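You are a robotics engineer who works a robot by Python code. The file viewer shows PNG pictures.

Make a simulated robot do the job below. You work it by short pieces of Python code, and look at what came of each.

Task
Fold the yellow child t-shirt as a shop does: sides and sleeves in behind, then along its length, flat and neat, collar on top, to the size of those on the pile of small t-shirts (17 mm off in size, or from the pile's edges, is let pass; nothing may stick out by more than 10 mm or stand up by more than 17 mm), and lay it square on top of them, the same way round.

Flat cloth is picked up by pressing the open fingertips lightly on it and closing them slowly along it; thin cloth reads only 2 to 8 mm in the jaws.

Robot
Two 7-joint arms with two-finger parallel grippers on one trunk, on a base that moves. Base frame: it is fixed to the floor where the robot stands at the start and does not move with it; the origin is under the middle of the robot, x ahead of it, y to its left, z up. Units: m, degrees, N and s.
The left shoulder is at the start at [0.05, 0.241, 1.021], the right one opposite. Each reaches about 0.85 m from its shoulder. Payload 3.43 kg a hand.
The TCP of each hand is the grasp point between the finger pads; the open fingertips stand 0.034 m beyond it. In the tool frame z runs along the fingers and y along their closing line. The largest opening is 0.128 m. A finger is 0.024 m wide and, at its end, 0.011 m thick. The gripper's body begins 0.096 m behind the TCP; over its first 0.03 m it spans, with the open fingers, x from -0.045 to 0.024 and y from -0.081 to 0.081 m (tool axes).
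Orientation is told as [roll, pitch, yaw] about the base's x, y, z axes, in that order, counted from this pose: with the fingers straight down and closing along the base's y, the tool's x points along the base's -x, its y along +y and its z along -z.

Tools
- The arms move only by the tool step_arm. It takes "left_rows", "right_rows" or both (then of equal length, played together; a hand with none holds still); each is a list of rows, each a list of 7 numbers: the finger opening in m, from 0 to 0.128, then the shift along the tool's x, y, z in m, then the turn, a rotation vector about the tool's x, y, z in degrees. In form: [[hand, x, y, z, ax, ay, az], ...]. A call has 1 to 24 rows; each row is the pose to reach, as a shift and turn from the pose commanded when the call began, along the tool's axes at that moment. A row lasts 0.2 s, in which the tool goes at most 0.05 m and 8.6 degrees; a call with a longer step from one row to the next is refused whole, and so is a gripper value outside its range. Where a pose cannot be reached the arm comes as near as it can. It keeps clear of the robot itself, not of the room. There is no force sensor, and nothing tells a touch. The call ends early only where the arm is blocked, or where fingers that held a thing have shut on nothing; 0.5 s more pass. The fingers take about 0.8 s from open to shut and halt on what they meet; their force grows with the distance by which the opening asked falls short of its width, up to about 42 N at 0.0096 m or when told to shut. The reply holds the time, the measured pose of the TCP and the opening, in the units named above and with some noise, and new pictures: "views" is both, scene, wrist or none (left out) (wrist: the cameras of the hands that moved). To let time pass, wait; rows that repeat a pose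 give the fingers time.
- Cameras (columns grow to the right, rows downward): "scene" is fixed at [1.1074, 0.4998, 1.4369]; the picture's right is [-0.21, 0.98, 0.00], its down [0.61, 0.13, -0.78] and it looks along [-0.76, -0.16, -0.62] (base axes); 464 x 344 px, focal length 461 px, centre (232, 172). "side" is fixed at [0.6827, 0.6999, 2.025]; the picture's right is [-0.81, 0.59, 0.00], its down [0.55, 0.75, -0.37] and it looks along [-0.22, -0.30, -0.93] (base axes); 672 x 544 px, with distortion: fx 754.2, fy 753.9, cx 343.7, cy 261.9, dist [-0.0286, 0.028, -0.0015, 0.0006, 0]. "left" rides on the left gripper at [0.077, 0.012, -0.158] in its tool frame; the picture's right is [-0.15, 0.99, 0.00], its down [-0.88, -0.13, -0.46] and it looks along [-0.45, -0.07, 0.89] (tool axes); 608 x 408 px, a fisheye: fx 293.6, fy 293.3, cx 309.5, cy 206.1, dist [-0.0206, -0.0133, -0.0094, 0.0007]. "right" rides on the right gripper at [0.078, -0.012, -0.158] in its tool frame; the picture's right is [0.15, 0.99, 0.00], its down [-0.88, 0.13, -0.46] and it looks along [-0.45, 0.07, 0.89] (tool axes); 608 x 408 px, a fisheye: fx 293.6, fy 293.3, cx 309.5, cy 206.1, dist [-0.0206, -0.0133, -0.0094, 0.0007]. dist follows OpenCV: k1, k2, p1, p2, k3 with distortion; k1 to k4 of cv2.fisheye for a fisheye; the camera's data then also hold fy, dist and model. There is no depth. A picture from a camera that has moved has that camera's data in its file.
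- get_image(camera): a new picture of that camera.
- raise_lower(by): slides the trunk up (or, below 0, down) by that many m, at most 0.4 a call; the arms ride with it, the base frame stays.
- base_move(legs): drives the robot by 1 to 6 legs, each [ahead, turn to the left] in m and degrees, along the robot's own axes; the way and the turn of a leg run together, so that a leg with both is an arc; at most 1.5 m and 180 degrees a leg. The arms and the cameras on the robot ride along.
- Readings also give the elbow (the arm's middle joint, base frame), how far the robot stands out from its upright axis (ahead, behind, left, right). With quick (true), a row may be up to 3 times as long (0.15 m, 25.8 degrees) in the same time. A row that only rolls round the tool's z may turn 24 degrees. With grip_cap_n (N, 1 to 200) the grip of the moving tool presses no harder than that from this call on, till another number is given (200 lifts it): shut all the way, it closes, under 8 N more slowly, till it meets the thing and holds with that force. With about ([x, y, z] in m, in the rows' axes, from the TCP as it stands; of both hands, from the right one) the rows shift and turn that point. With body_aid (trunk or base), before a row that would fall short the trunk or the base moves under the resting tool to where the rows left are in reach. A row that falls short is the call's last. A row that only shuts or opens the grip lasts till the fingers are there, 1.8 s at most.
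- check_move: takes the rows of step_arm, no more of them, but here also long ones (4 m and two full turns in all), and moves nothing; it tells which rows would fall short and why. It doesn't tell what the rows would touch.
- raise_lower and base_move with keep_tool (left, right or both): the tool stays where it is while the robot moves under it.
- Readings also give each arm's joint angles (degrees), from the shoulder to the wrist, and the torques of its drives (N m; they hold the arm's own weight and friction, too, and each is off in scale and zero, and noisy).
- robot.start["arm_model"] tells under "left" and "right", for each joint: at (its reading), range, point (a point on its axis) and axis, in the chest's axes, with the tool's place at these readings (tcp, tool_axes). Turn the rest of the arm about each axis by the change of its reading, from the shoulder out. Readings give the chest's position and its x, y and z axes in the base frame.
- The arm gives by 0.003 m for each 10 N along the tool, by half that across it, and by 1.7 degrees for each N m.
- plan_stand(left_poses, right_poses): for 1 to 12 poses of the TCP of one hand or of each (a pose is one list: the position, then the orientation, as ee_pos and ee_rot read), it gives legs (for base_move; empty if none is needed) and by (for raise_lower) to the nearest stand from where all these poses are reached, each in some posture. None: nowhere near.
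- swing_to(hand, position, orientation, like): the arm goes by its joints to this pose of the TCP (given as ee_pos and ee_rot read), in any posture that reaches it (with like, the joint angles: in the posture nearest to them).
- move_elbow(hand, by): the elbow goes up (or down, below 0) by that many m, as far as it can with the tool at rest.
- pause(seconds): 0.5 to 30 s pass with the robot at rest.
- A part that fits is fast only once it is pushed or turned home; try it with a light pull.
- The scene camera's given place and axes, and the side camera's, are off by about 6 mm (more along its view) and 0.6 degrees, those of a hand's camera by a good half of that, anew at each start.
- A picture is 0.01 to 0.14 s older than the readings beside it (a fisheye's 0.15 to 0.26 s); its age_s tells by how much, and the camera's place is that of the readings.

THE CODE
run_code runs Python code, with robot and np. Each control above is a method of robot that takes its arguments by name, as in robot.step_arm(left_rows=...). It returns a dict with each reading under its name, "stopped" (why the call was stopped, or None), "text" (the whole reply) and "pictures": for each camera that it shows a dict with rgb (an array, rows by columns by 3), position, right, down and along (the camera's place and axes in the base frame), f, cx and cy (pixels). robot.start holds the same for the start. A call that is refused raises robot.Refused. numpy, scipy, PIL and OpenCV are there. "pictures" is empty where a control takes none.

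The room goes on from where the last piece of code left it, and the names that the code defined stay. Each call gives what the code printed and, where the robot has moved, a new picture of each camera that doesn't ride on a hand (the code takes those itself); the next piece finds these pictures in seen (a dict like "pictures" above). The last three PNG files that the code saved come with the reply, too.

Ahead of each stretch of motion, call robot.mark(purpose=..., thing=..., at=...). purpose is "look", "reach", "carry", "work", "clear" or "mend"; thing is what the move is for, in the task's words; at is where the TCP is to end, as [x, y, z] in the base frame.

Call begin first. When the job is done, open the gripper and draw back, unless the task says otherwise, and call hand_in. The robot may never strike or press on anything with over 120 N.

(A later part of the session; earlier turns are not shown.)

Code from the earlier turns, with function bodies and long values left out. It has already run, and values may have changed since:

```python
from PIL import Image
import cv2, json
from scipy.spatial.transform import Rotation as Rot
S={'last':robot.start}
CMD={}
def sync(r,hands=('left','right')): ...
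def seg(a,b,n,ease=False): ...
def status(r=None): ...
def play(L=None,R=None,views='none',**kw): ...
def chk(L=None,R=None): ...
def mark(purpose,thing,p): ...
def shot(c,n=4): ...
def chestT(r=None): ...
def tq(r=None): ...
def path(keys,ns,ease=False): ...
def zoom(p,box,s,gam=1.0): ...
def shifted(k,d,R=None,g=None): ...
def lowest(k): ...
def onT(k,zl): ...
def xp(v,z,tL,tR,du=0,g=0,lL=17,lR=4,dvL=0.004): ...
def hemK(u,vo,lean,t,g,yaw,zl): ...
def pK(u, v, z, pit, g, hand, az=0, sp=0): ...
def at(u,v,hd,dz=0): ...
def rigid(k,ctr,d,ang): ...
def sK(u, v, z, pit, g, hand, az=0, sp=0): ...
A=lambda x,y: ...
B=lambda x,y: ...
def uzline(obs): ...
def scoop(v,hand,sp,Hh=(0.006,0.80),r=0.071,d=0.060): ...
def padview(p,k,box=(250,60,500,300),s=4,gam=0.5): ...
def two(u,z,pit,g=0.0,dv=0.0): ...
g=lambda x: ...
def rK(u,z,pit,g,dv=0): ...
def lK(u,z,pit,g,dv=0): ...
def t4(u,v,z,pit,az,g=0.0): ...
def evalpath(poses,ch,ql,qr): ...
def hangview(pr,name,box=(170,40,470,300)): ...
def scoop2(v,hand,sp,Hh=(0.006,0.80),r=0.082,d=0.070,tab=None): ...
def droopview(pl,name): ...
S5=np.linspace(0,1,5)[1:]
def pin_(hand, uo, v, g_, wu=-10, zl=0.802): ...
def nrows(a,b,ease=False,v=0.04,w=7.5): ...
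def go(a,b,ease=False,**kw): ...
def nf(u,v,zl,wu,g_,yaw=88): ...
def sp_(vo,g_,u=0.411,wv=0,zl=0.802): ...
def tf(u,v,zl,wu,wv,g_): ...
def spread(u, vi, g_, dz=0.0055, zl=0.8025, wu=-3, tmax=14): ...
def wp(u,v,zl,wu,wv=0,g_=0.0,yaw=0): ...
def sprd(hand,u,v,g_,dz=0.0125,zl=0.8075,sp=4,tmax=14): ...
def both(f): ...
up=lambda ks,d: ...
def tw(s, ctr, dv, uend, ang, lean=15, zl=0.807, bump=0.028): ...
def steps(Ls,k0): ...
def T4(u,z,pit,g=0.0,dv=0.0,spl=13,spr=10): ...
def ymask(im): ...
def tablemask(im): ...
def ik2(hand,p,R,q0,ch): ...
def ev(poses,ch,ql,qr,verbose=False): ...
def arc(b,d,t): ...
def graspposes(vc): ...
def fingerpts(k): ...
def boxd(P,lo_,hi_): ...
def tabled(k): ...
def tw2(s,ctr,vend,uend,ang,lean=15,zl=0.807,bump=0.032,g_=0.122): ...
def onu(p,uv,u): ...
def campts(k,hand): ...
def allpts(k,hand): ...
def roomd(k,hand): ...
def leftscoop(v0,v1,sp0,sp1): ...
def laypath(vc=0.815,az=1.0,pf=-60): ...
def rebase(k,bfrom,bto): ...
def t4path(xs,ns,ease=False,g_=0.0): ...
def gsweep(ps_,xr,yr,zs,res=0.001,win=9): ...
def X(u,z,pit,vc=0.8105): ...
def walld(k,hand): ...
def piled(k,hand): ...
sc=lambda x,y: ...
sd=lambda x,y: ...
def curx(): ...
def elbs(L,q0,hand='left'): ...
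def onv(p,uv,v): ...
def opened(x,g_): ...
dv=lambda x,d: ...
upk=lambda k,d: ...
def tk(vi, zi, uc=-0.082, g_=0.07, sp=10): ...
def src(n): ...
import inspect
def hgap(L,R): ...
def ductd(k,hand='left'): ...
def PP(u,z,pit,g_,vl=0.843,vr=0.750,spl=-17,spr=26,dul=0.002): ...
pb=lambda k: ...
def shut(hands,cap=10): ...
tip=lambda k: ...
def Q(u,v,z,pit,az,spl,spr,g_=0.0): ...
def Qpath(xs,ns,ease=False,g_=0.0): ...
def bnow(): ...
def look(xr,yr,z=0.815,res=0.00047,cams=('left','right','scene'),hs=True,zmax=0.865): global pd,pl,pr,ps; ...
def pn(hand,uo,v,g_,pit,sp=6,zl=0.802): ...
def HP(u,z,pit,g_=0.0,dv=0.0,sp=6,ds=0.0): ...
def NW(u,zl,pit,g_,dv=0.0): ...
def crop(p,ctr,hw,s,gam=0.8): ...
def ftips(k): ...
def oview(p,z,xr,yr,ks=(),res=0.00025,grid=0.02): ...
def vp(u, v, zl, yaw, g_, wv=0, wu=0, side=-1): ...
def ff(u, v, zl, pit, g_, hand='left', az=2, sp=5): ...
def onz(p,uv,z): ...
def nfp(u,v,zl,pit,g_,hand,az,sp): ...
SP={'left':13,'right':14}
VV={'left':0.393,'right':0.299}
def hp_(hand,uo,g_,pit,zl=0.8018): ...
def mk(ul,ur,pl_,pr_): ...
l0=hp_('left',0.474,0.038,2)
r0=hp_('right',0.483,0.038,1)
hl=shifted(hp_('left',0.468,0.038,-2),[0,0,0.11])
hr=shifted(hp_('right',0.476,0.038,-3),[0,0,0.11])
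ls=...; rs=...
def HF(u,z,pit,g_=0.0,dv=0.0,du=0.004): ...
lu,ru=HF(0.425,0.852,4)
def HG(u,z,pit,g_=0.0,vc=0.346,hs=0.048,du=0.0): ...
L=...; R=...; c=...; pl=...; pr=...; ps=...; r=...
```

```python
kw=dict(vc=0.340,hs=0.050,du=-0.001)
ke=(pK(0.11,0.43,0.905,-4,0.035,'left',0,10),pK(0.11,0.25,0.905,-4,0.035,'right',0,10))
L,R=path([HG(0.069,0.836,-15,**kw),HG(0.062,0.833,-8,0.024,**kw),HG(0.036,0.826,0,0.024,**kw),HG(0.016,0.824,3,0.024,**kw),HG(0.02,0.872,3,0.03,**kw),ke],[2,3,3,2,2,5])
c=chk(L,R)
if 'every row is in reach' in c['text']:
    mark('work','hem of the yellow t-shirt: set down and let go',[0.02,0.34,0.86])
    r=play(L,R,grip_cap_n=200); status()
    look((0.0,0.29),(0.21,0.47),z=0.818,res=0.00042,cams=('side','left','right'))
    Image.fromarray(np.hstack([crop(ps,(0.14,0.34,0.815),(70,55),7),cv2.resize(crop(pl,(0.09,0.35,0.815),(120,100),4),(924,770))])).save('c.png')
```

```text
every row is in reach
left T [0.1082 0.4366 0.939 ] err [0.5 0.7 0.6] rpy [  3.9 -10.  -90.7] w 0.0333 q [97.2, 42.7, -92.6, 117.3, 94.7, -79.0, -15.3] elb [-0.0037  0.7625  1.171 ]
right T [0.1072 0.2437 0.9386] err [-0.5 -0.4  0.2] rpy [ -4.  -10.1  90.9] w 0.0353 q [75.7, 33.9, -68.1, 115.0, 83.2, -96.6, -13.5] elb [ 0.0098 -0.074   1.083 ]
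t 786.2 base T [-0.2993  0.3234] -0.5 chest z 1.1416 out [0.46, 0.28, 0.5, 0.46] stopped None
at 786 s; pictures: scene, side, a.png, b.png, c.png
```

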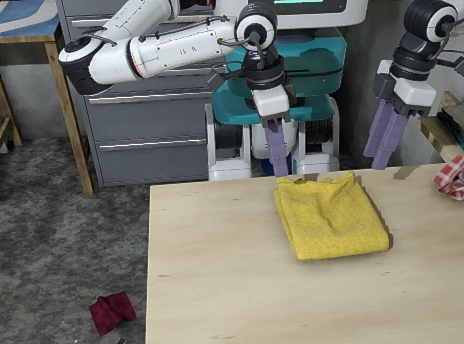

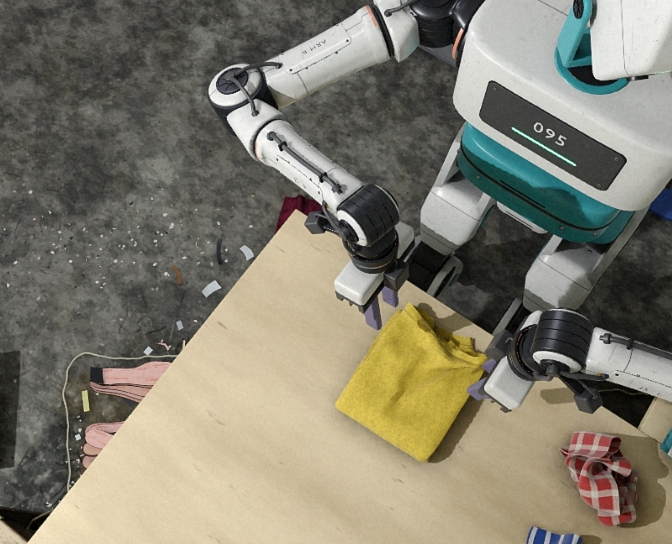

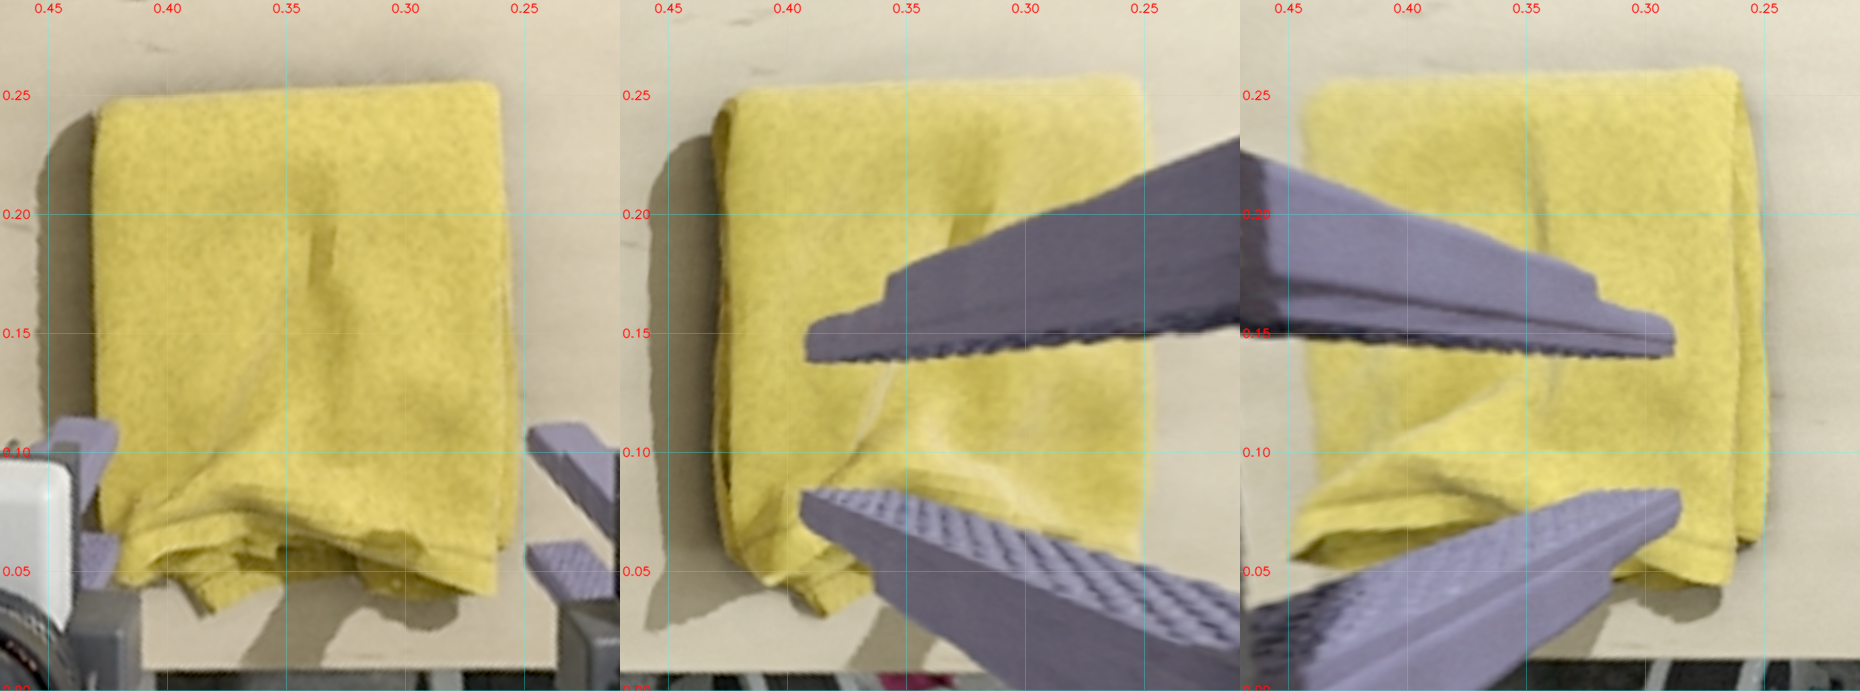

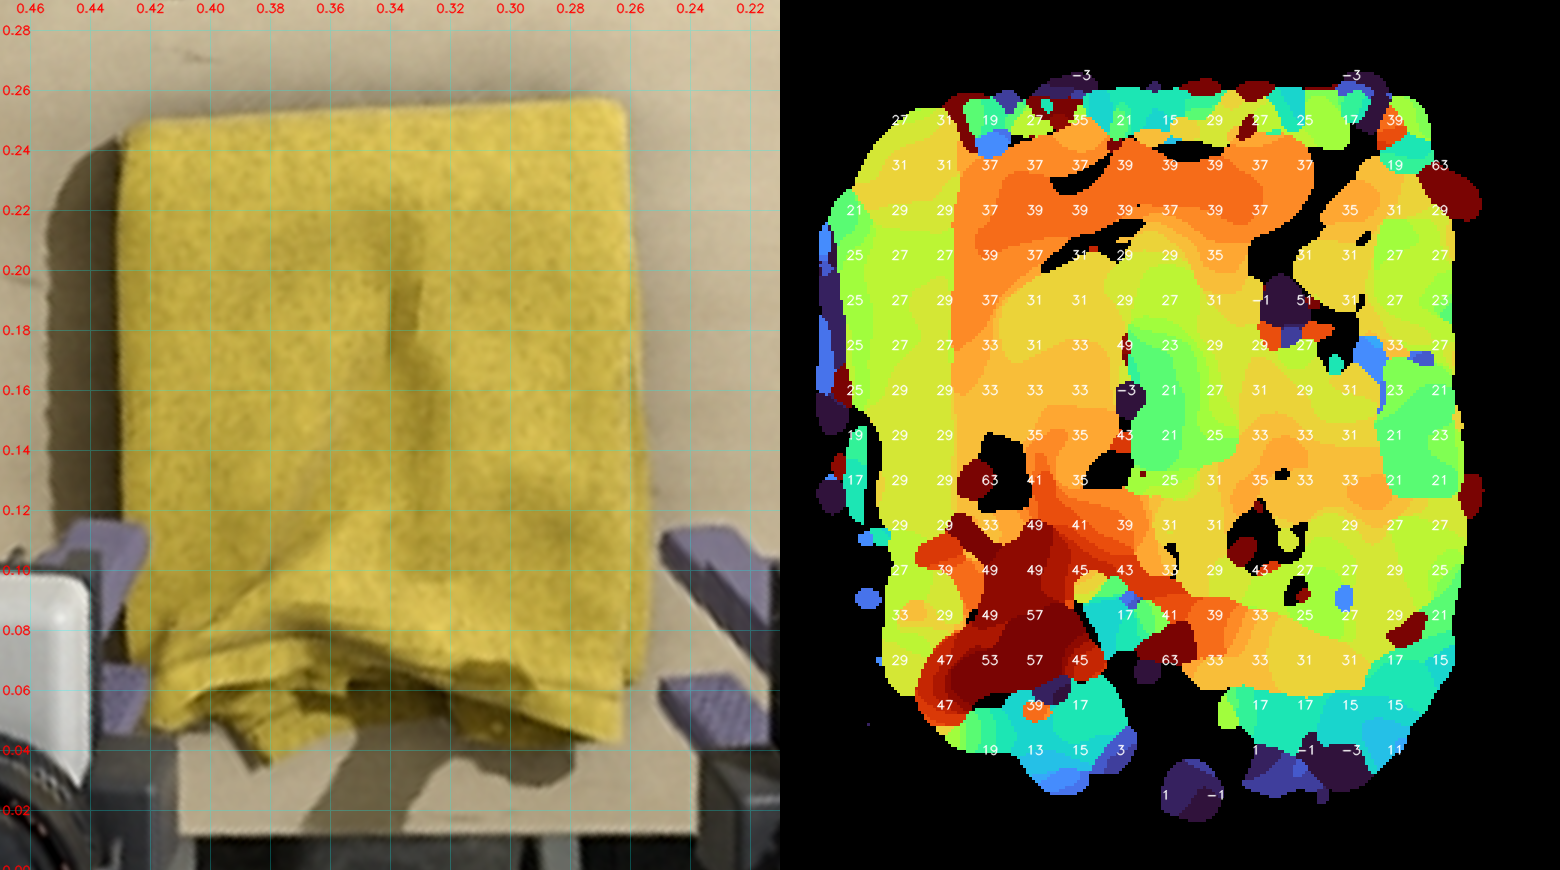

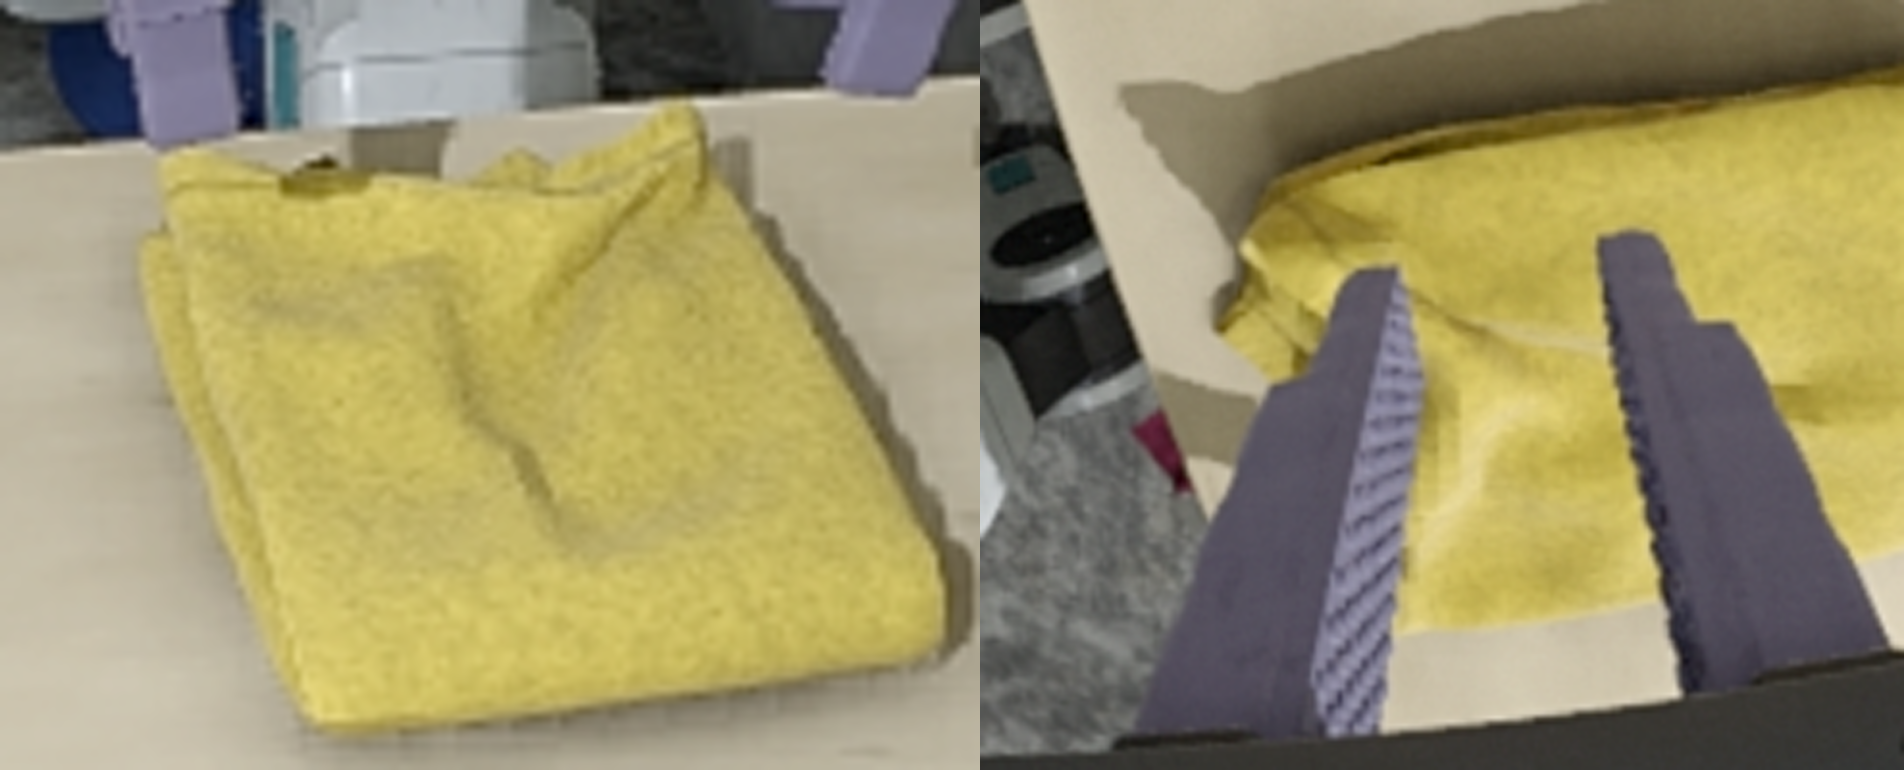

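```python
def both(f): return (f('left',0.394),f('right',0.287))
k0=both(lambda h,v:sprd(h,0.164,v,0.035,sp=6))
up=lambda ks,d:(shifted(ks[0],d),shifted(ks[1],d))
keys=[up(k0,[-0.005,0,0.055]),k0]+[both(lambda h,v:sprd(h,0.164,v,g_,sp=6)) for g_ in (0.045,0.057,0.069,0.081,0.093,0.105,0.117,0.128,0.128)]
ns=[4,4]+[1]*9
keys.append(up(keys[-1],[0,0,0.05])); ns.append(2)
d0=(onT(pK(0.229,0.400,0.81,-3,0.016,'left',0,5),0.8075),onT(pK(0.234,0.287,0.81,-3,0.016,'right',0,5),0.8075))
keys2=[up(d0,[0,0,0.055]),d0,d0,up(d0,[0,0,0.045]),(pK(0.19,0.44,0.905,-4,0.05,'left',0,10),pK(0.19,0.225,0.905,-4,0.05,'right',0,10))]
L,R=path(keys+keys2,ns+[5,4,1,2,3])
print([round(float(lowest(k)),3) for k in L],hgap(L,R),steps(L,CMD['left']))
c=chk(L,R)
if 'every row is in reach' in c['text'] and hgap(L,R)>0.012:
    mark('work','yellow t-shirt: smooth the hem and press the fold flat',(d0[0]['p']+d0[1]['p'])/2)
    r=play(L,R,grip_cap_n=200); status()
    look((0.0,0.29),(0.21,0.47),z=0.818,res=0.00042,cams=('side','left','right'))
    Image.fromarray(np.hstack([crop(ps,(0.14,0.34,0.815),(70,55),7),cv2.resize(crop(pl,(0.09,0.35,0.815),(120,100),4),(924,770))])).save('c.png')
```

```text
[0.894, 0.883, 0.873, 0.862, 0.849, 0.835, 0.821, 0.807, 0.807, 0.807, 0.807, 0.807, 0.807, 0.807, 0.807, 0.807, 0.807, 0.833, 0.858, 0.86, 0.862, 0.864, 0.863, 0.863, 0.849, 0.835, 0.821, 0.807, 0.807, 0.83, 0.853, 0.869, 0.884, 0.9] 0.04278286975194895 (np.float64(0.02563207791477847), np.float64(4.603259838545216))
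every row is in reach
left T [0.1886 0.447  0.9388] err [0.9 1.1 0.4] rpy [  4.3 -10.  -90.6] w 0.0502 q [96.1, 38.1, -92.9, 99.3, 95.9, -79.3, -28.8] elb [0.0104 0.7418 1.169 ]
right T [0.1868 0.2193 0.9384] err [-0.9  0.2 -0. ] rpy [-4.2 -9.7 90.6] w 0.0502 q [77.7, 32.5, -68.7, 97.9, 82.4, -95.1, -28.3] elb [ 0.0155 -0.0665  1.092 ]
t 793.8 base T [-0.2993  0.3234] -0.5 chest z 1.1427 out [0.54, 0.28, 0.48, 0.46] stopped None
at 794 s; pictures: scene, side, a.png, b.png, c.png
```

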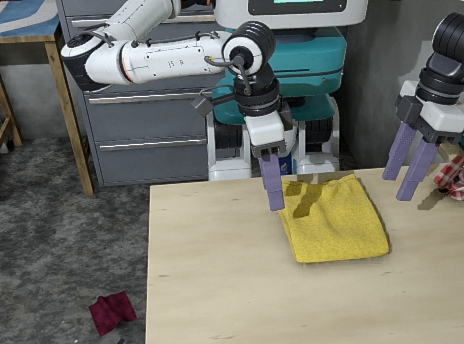

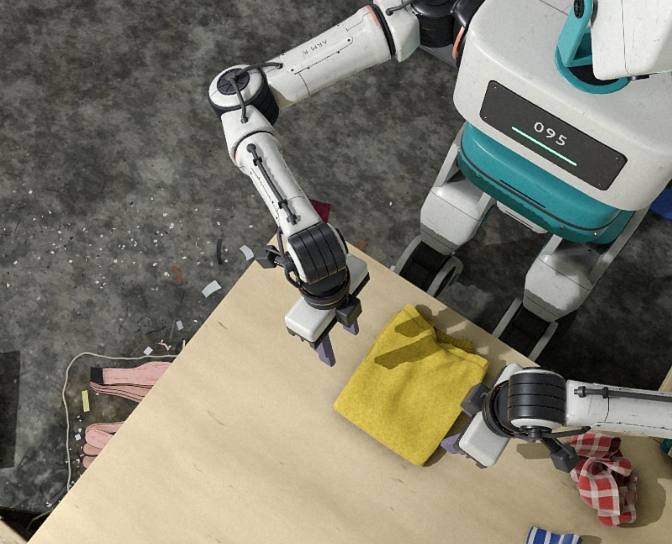

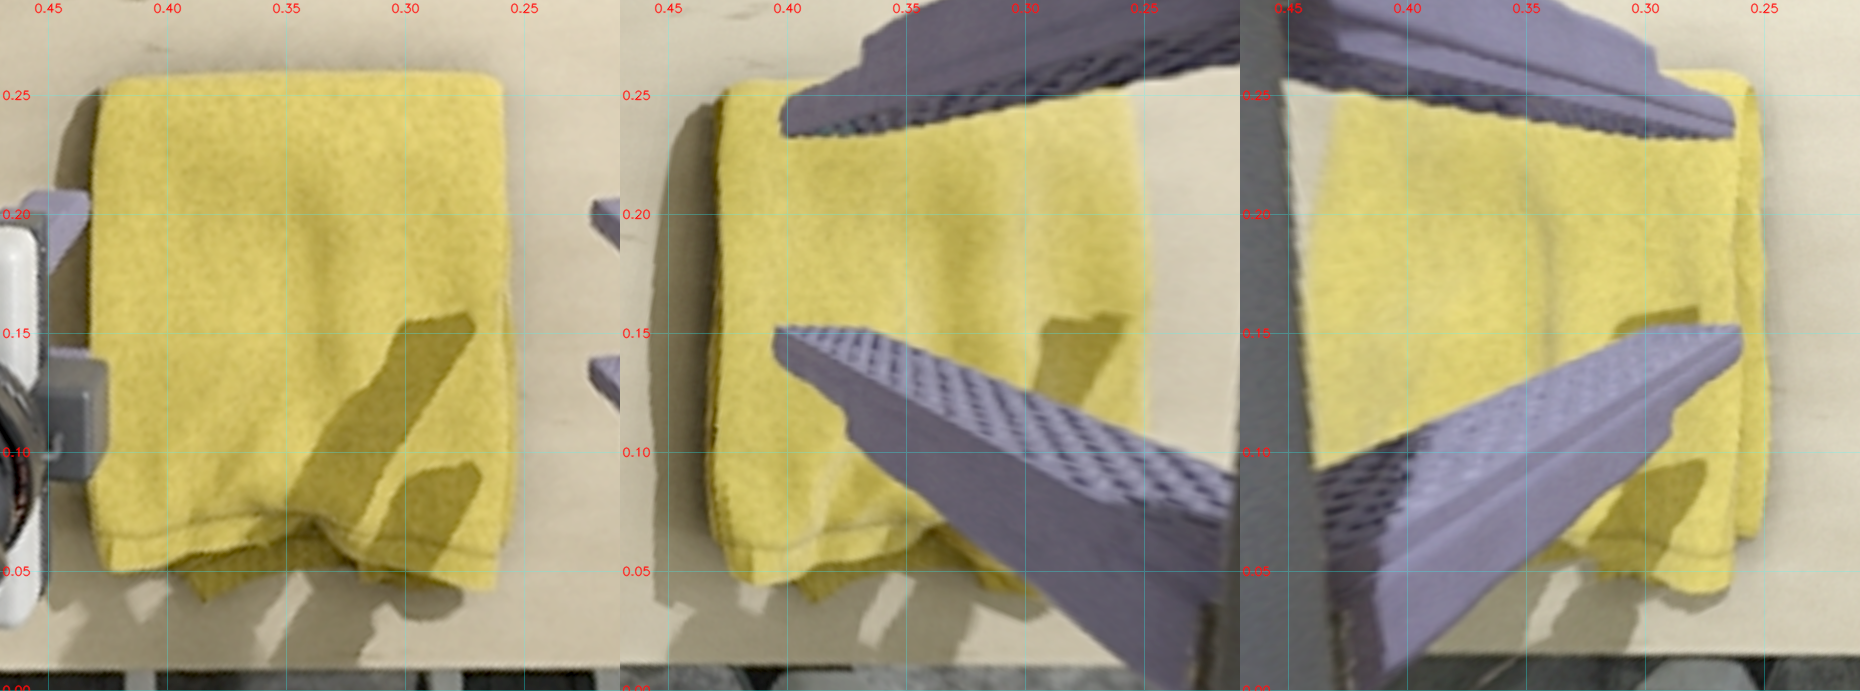

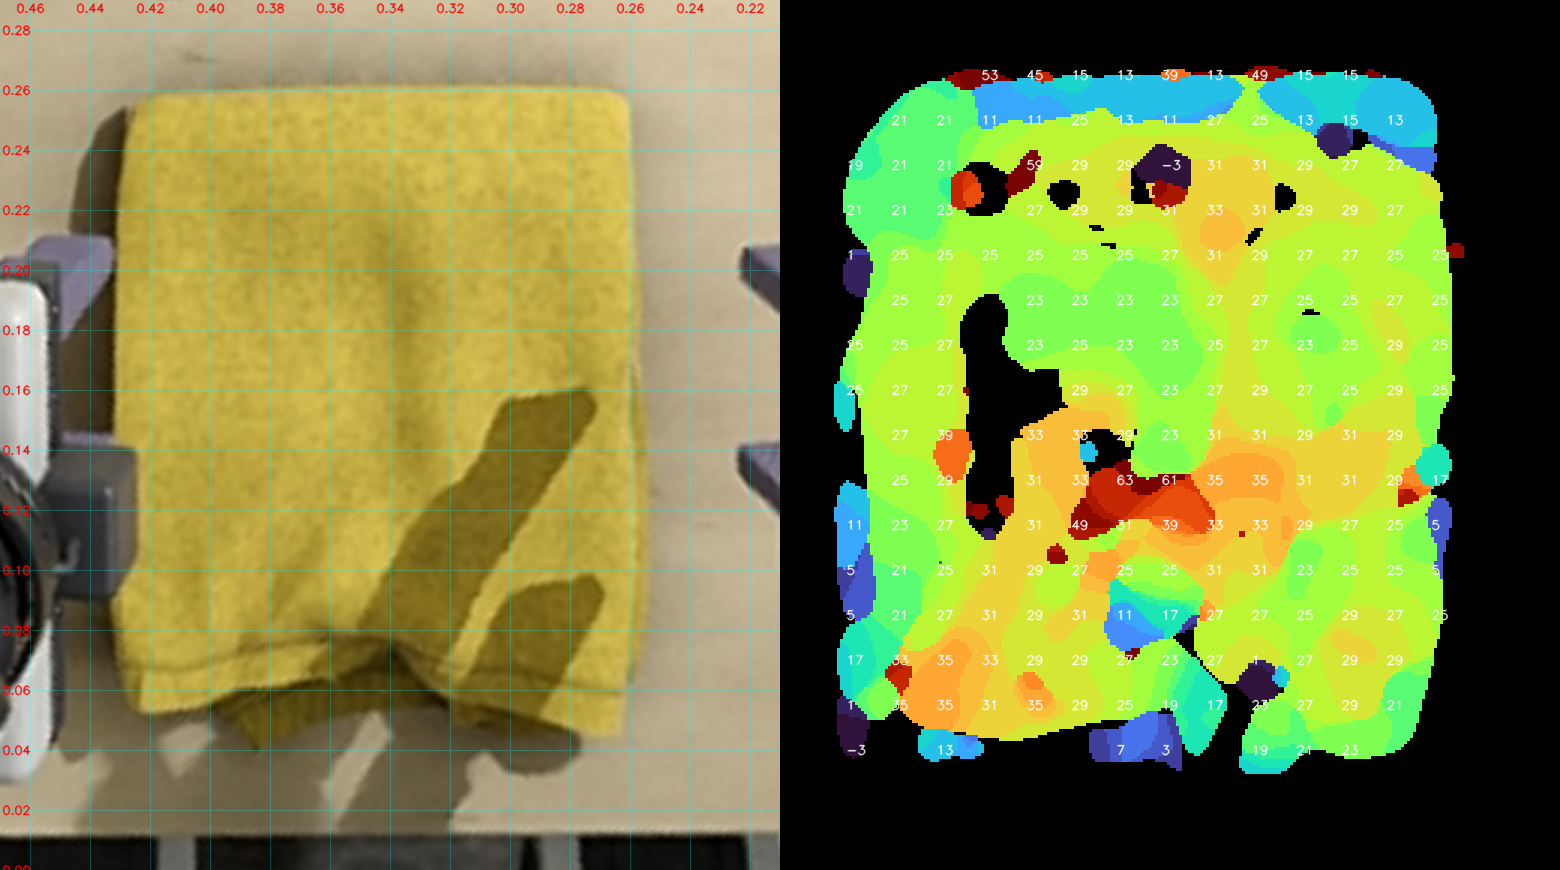

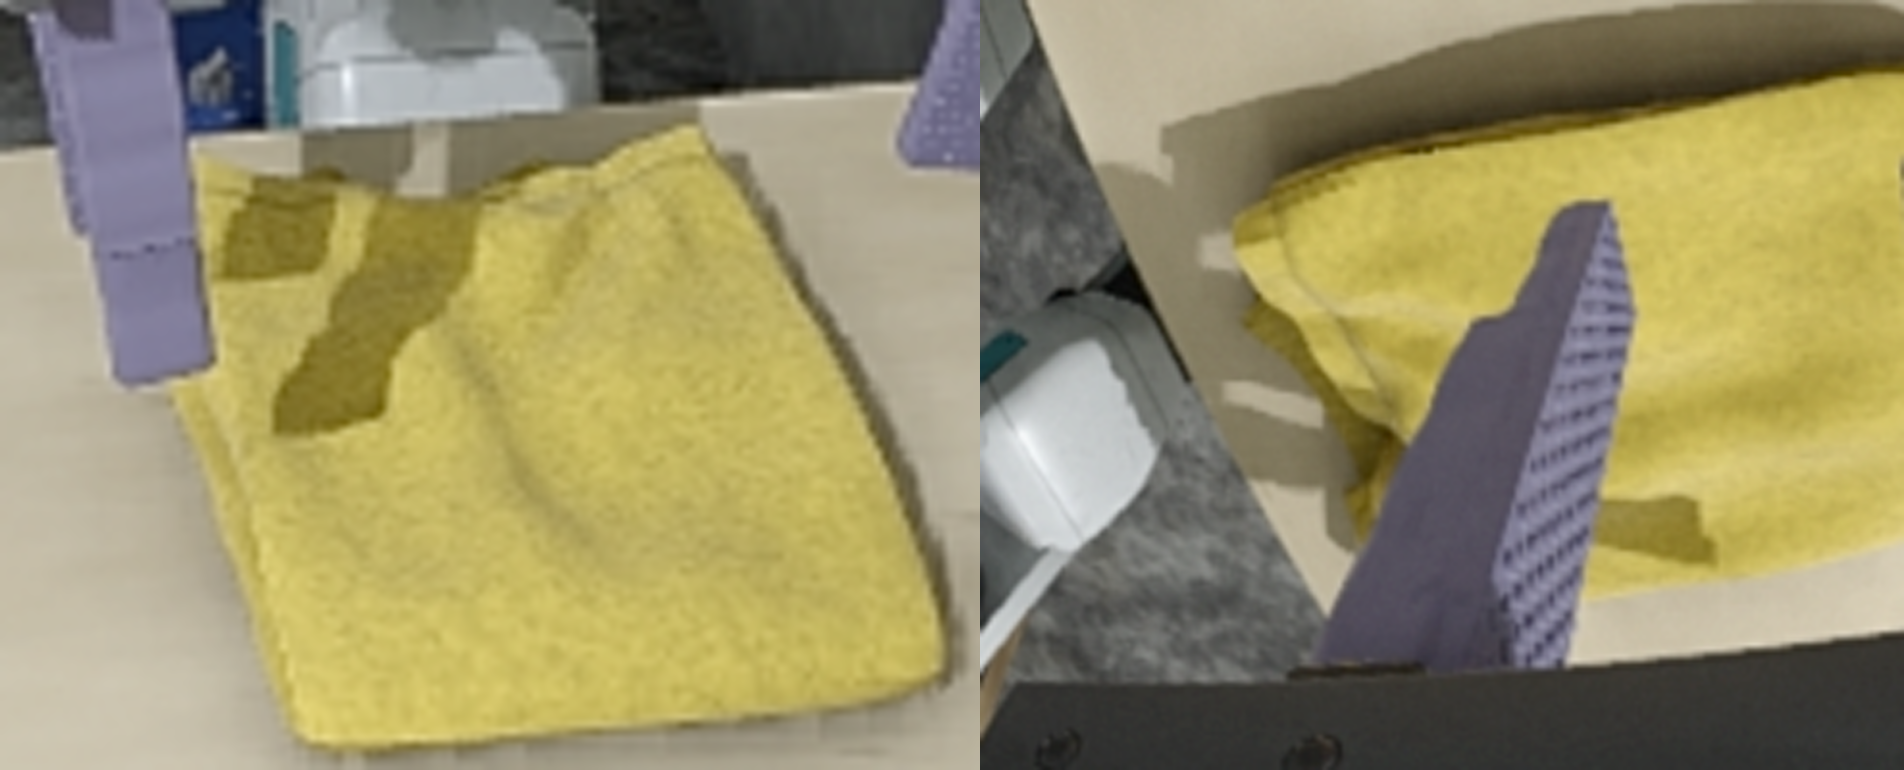

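```python
ctr=(0.115,0.343); DV=-0.025
kp=tw(0,ctr,DV,0.053,180.0)
hov=shifted(kp,[0,0,0.145])
kr=pK(0.03,0.10,1.03,-12,0.128,'right',0,14)
L=go(CMD['left'],hov,True,w=8.0)
R=seg(CMD['right'],kr,9,True); R+=[kr]*(len(L)-len(R))
N=30
ss=[0.6*(i/N)+0.4*(0.5-0.5*np.cos(np.pi*i/N)) for i in range(1,N+1)]
L2=[tw(s,ctr,DV,0.053,180.0) for s in ss]
print(len(L),steps(L,CMD['left']),steps(L2,kp),steps(R,CMD['right']),hgap(L,R),hgap(L2,[shifted(kr,[0,0,-0.1])]*N))
c=chk(L,R)
c0,A0=chestT(); chl=(c0+np.array([0,0,-0.1]),A0)
q=np.array(S['last']['left_joint angles'],float)
for k in L: q,e,pts=ik2('left',k['p'],k['R'],q,(c0,A0))
print(np.round(q))
for i,k in enumerate([kp]+L2):
    q,e,pts=ik2('left',k['p'],k['R'],q,chl)
    if i%5==0: print(i,np.round(q),round(e,4),np.round(pts[3],2))
```

```text
14 (np.float64(0.01230099791689353), np.float64(8.235342002259134)) (np.float64(0.011966038366020866), np.float64(8.003287693082104)) (np.float64(0.03447285383759801), np.float64(1.2732752597247499)) 0.1503989519196661 0.12378691828434733
every row is in reach
[101.  17. -88.  97. 101. -94. -98.]
0 [ 97.  17. -91.  99.  96. -90. -98.] 0.0 [0.06 0.64 1.08]
5 [ 97.  16. -92.  96.  97. -89. -75.] 0.0 [0.06 0.63 1.08]
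10 [ 98.  15. -94.  92.  98. -88. -44.] 0.0 [0.06 0.63 1.08]
15 [ 99.  13. -95.  91.  99. -87.  -5.] 0.0 [0.06 0.62 1.09]
20 [101.  15. -97.  98.  99. -83.  40.] 0.0 [0.05 0.63 1.1 ]
25 [106.  14. -98. 116.  91. -80.  93.] 0.0 [0.05 0.62 1.12]
30 [108.  11. -99. 120.  88. -82. 110.] 0.0 [0.05 0.6  1.13]
at 794 s; pictures: scene, side
```

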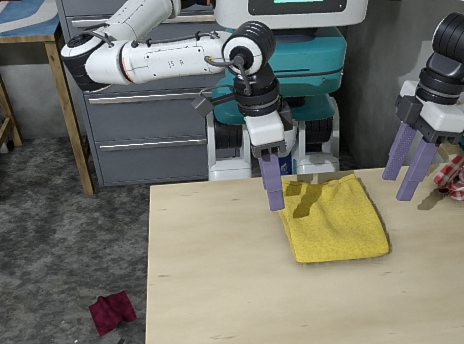

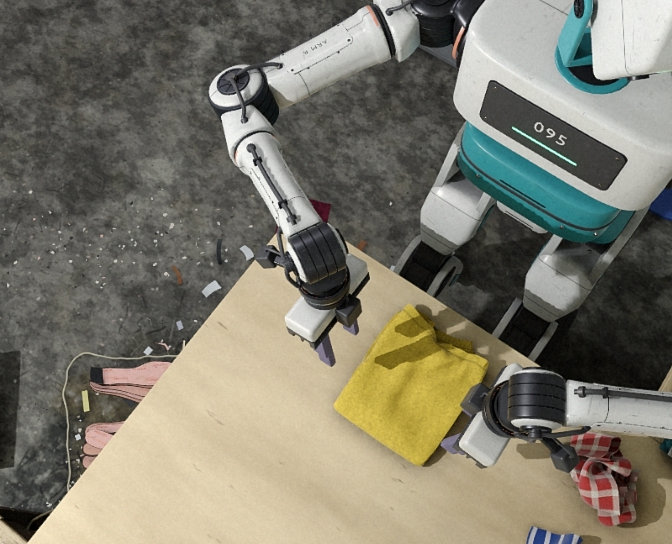

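```python
mark('carry','folded yellow t-shirt: turn it on the table, fold end to the front edge',L2[-1]['p'])
r=play(L,R,grip_cap_n=200)
r=robot.raise_lower(by=-0.10); sync(r); CMD['left']['g']=0.128; CMD['right']['g']=0.128; status(r)
L1=seg(CMD['left'],kp,4,True)
c=chk(L1+L2)
if 'every row is in reach' in c['text']:
    r=play(L1); tq()
    r=play(L2[:18]); status(r)
    ps=shot('scene');pd=shot('side');pl=shot('left')
    Image.fromarray(np.hstack([crop(ps,(0.14,0.37,0.815),(80,60),6),zoom(pl,(60,20,540,380),2,0.8)])).save('a.png')
```

```text
left T [0.1157 0.3435 0.8879] err [0. 0. 0.] rpy [ -0.2  -0.1 179.9] w 0.128 q [101.4, 16.6, -88.5, 96.9, 101.5, -93.6, -98.8] elb [0.0513 0.6351 1.102 ]
right T [0.0222 0.0927 0.9629] err [0. 0. 0.] rpy [-12.4 -13.6  92.9] w 0.128 q [84.3, 71.2, -47.6, 134.7, 110.7, -99.3, -24.6] elb [-0.1385 -0.2033  1.044 ]
t 798.9 base T [-0.2993  0.3234] -0.5 chest z 1.0418 out [0.52, 0.28, 0.36, 0.6] stopped None
left hand would fall short: row 22, 23, 24 (row 22: joint 7 at its end (1 is at the shoulder); short by 0.001 m and 85.0 degrees; another posture of the arm reaches the last pose; with body_aid the robot looks for a place from which the rows are in reach)
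at 799 s; pictures: scene, side
```

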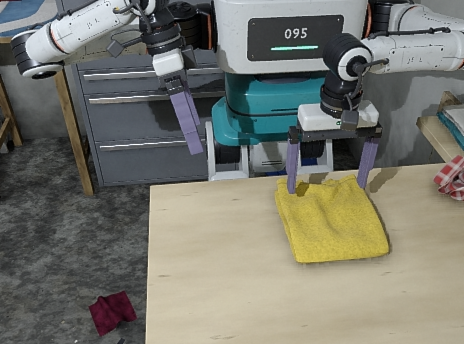

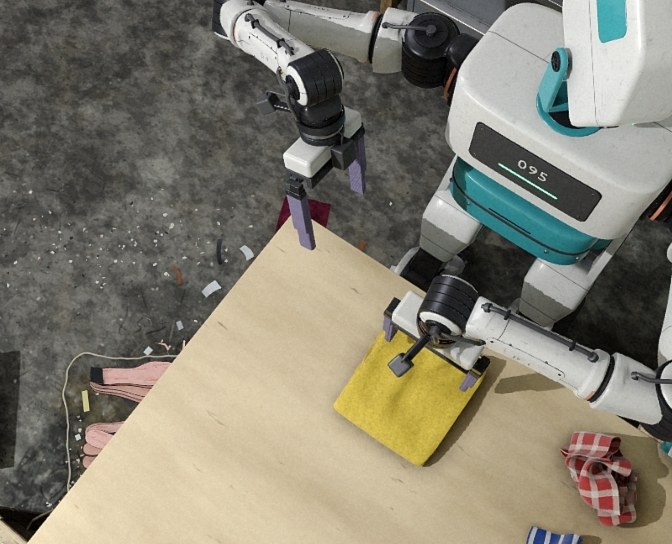

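```python
c=chk(L1+L2[:25]); print(np.degrees(Rot.from_matrix(CMD['left']['R'].T@L2[24]['R']).magnitude()))
if 'every row is in reach' in c['text']:
    r=play(L1); tq()
    r=play(L2[:18]); status(r)
    ps=shot('scene');pd=shot('side');pl=shot('left')
    Image.fromarray(np.hstack([crop(ps,(0.14,0.37,0.815),(80,60),6),zoom(pl,(60,20,540,380),2,0.8)])).save('a.png')
    c=chk(L2[18:])
```

```text
every row is in reach
171.00893052710944
tq [10.32, 0.7, 3.77, 0.02, 0.1, 0.42, 0.05] [6.44, 0.95, 4.22, -2.64, -0.09, 0.45, 0.02]
left T [0.1376 0.3259 0.8432] err [ 0.7 -0.2  2.2] rpy [  0.1  -0.3 -58.7] w 0.128 q [100.8, 12.9, -96.5, 91.6, 100.3, -85.5, 19.5] elb [0.0566 0.6164 1.097 ]
right T [0.0221 0.0924 0.9626] err [-0.1 -0.3 -0.3] rpy [-12.4 -13.6  92.8] w 0.128 q [84.2, 71.3, -47.7, 134.8, 110.6, -99.2, -24.6] elb [-0.1385 -0.2033  1.044 ]
t 804.1 base T [-0.2993  0.3234] -0.5 chest z 1.0419 out [0.51, 0.28, 0.35, 0.6] stopped None
every row is in reach
at 804 s; pictures: scene, side, a.png
```

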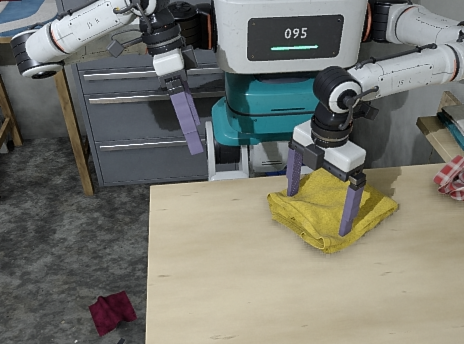

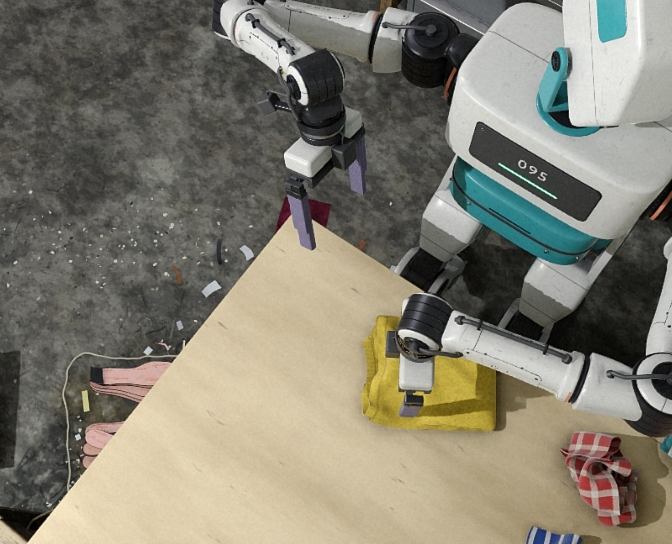

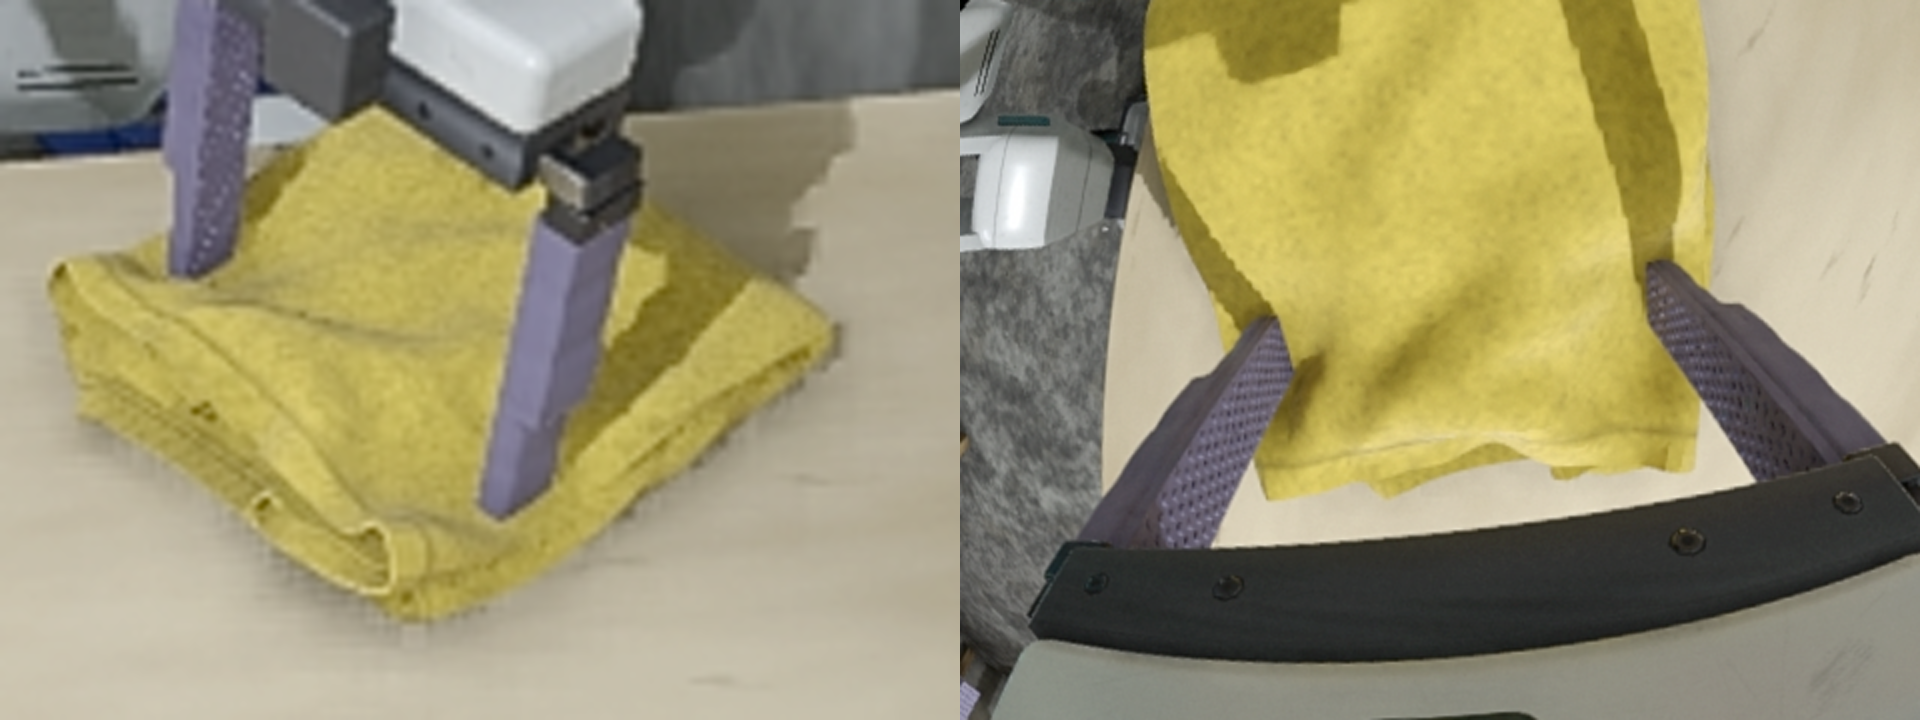

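```python
r=play(L2[18:]); tq(); status(r)
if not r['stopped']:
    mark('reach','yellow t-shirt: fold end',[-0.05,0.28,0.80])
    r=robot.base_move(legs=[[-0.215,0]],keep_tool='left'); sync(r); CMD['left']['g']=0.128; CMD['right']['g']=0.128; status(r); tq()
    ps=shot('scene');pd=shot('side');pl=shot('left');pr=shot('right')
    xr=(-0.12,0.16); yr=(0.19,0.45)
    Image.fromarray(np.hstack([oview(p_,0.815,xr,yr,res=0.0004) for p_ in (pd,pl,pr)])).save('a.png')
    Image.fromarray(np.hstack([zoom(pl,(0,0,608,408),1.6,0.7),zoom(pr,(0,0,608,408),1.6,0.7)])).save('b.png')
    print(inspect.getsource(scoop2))
```

```text
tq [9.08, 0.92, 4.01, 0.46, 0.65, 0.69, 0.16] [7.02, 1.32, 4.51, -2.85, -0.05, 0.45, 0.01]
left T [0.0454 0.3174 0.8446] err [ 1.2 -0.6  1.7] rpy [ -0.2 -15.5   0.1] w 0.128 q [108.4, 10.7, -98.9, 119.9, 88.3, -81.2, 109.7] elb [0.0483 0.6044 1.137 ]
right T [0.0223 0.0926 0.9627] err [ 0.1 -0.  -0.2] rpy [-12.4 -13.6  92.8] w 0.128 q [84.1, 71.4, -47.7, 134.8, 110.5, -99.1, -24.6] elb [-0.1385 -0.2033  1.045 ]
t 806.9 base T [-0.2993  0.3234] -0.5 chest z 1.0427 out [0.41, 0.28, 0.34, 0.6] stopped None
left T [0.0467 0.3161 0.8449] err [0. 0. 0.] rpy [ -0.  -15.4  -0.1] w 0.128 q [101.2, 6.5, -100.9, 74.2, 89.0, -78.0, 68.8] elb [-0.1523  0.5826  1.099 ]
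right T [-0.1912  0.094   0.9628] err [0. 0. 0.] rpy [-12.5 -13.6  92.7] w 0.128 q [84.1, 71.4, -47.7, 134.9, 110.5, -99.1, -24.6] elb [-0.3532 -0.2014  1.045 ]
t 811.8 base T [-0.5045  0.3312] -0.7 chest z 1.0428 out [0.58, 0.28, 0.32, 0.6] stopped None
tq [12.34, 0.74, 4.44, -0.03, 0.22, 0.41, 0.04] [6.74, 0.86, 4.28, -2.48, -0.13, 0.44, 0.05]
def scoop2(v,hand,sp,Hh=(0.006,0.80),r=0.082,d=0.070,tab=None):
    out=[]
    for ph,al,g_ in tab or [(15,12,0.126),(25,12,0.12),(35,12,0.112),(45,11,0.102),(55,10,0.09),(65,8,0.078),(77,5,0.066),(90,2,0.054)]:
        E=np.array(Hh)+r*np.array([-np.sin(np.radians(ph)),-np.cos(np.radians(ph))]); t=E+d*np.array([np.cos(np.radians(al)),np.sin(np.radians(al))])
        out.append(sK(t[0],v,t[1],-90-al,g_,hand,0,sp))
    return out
at 812 s; pictures: scene, side, a.png, b.png
```

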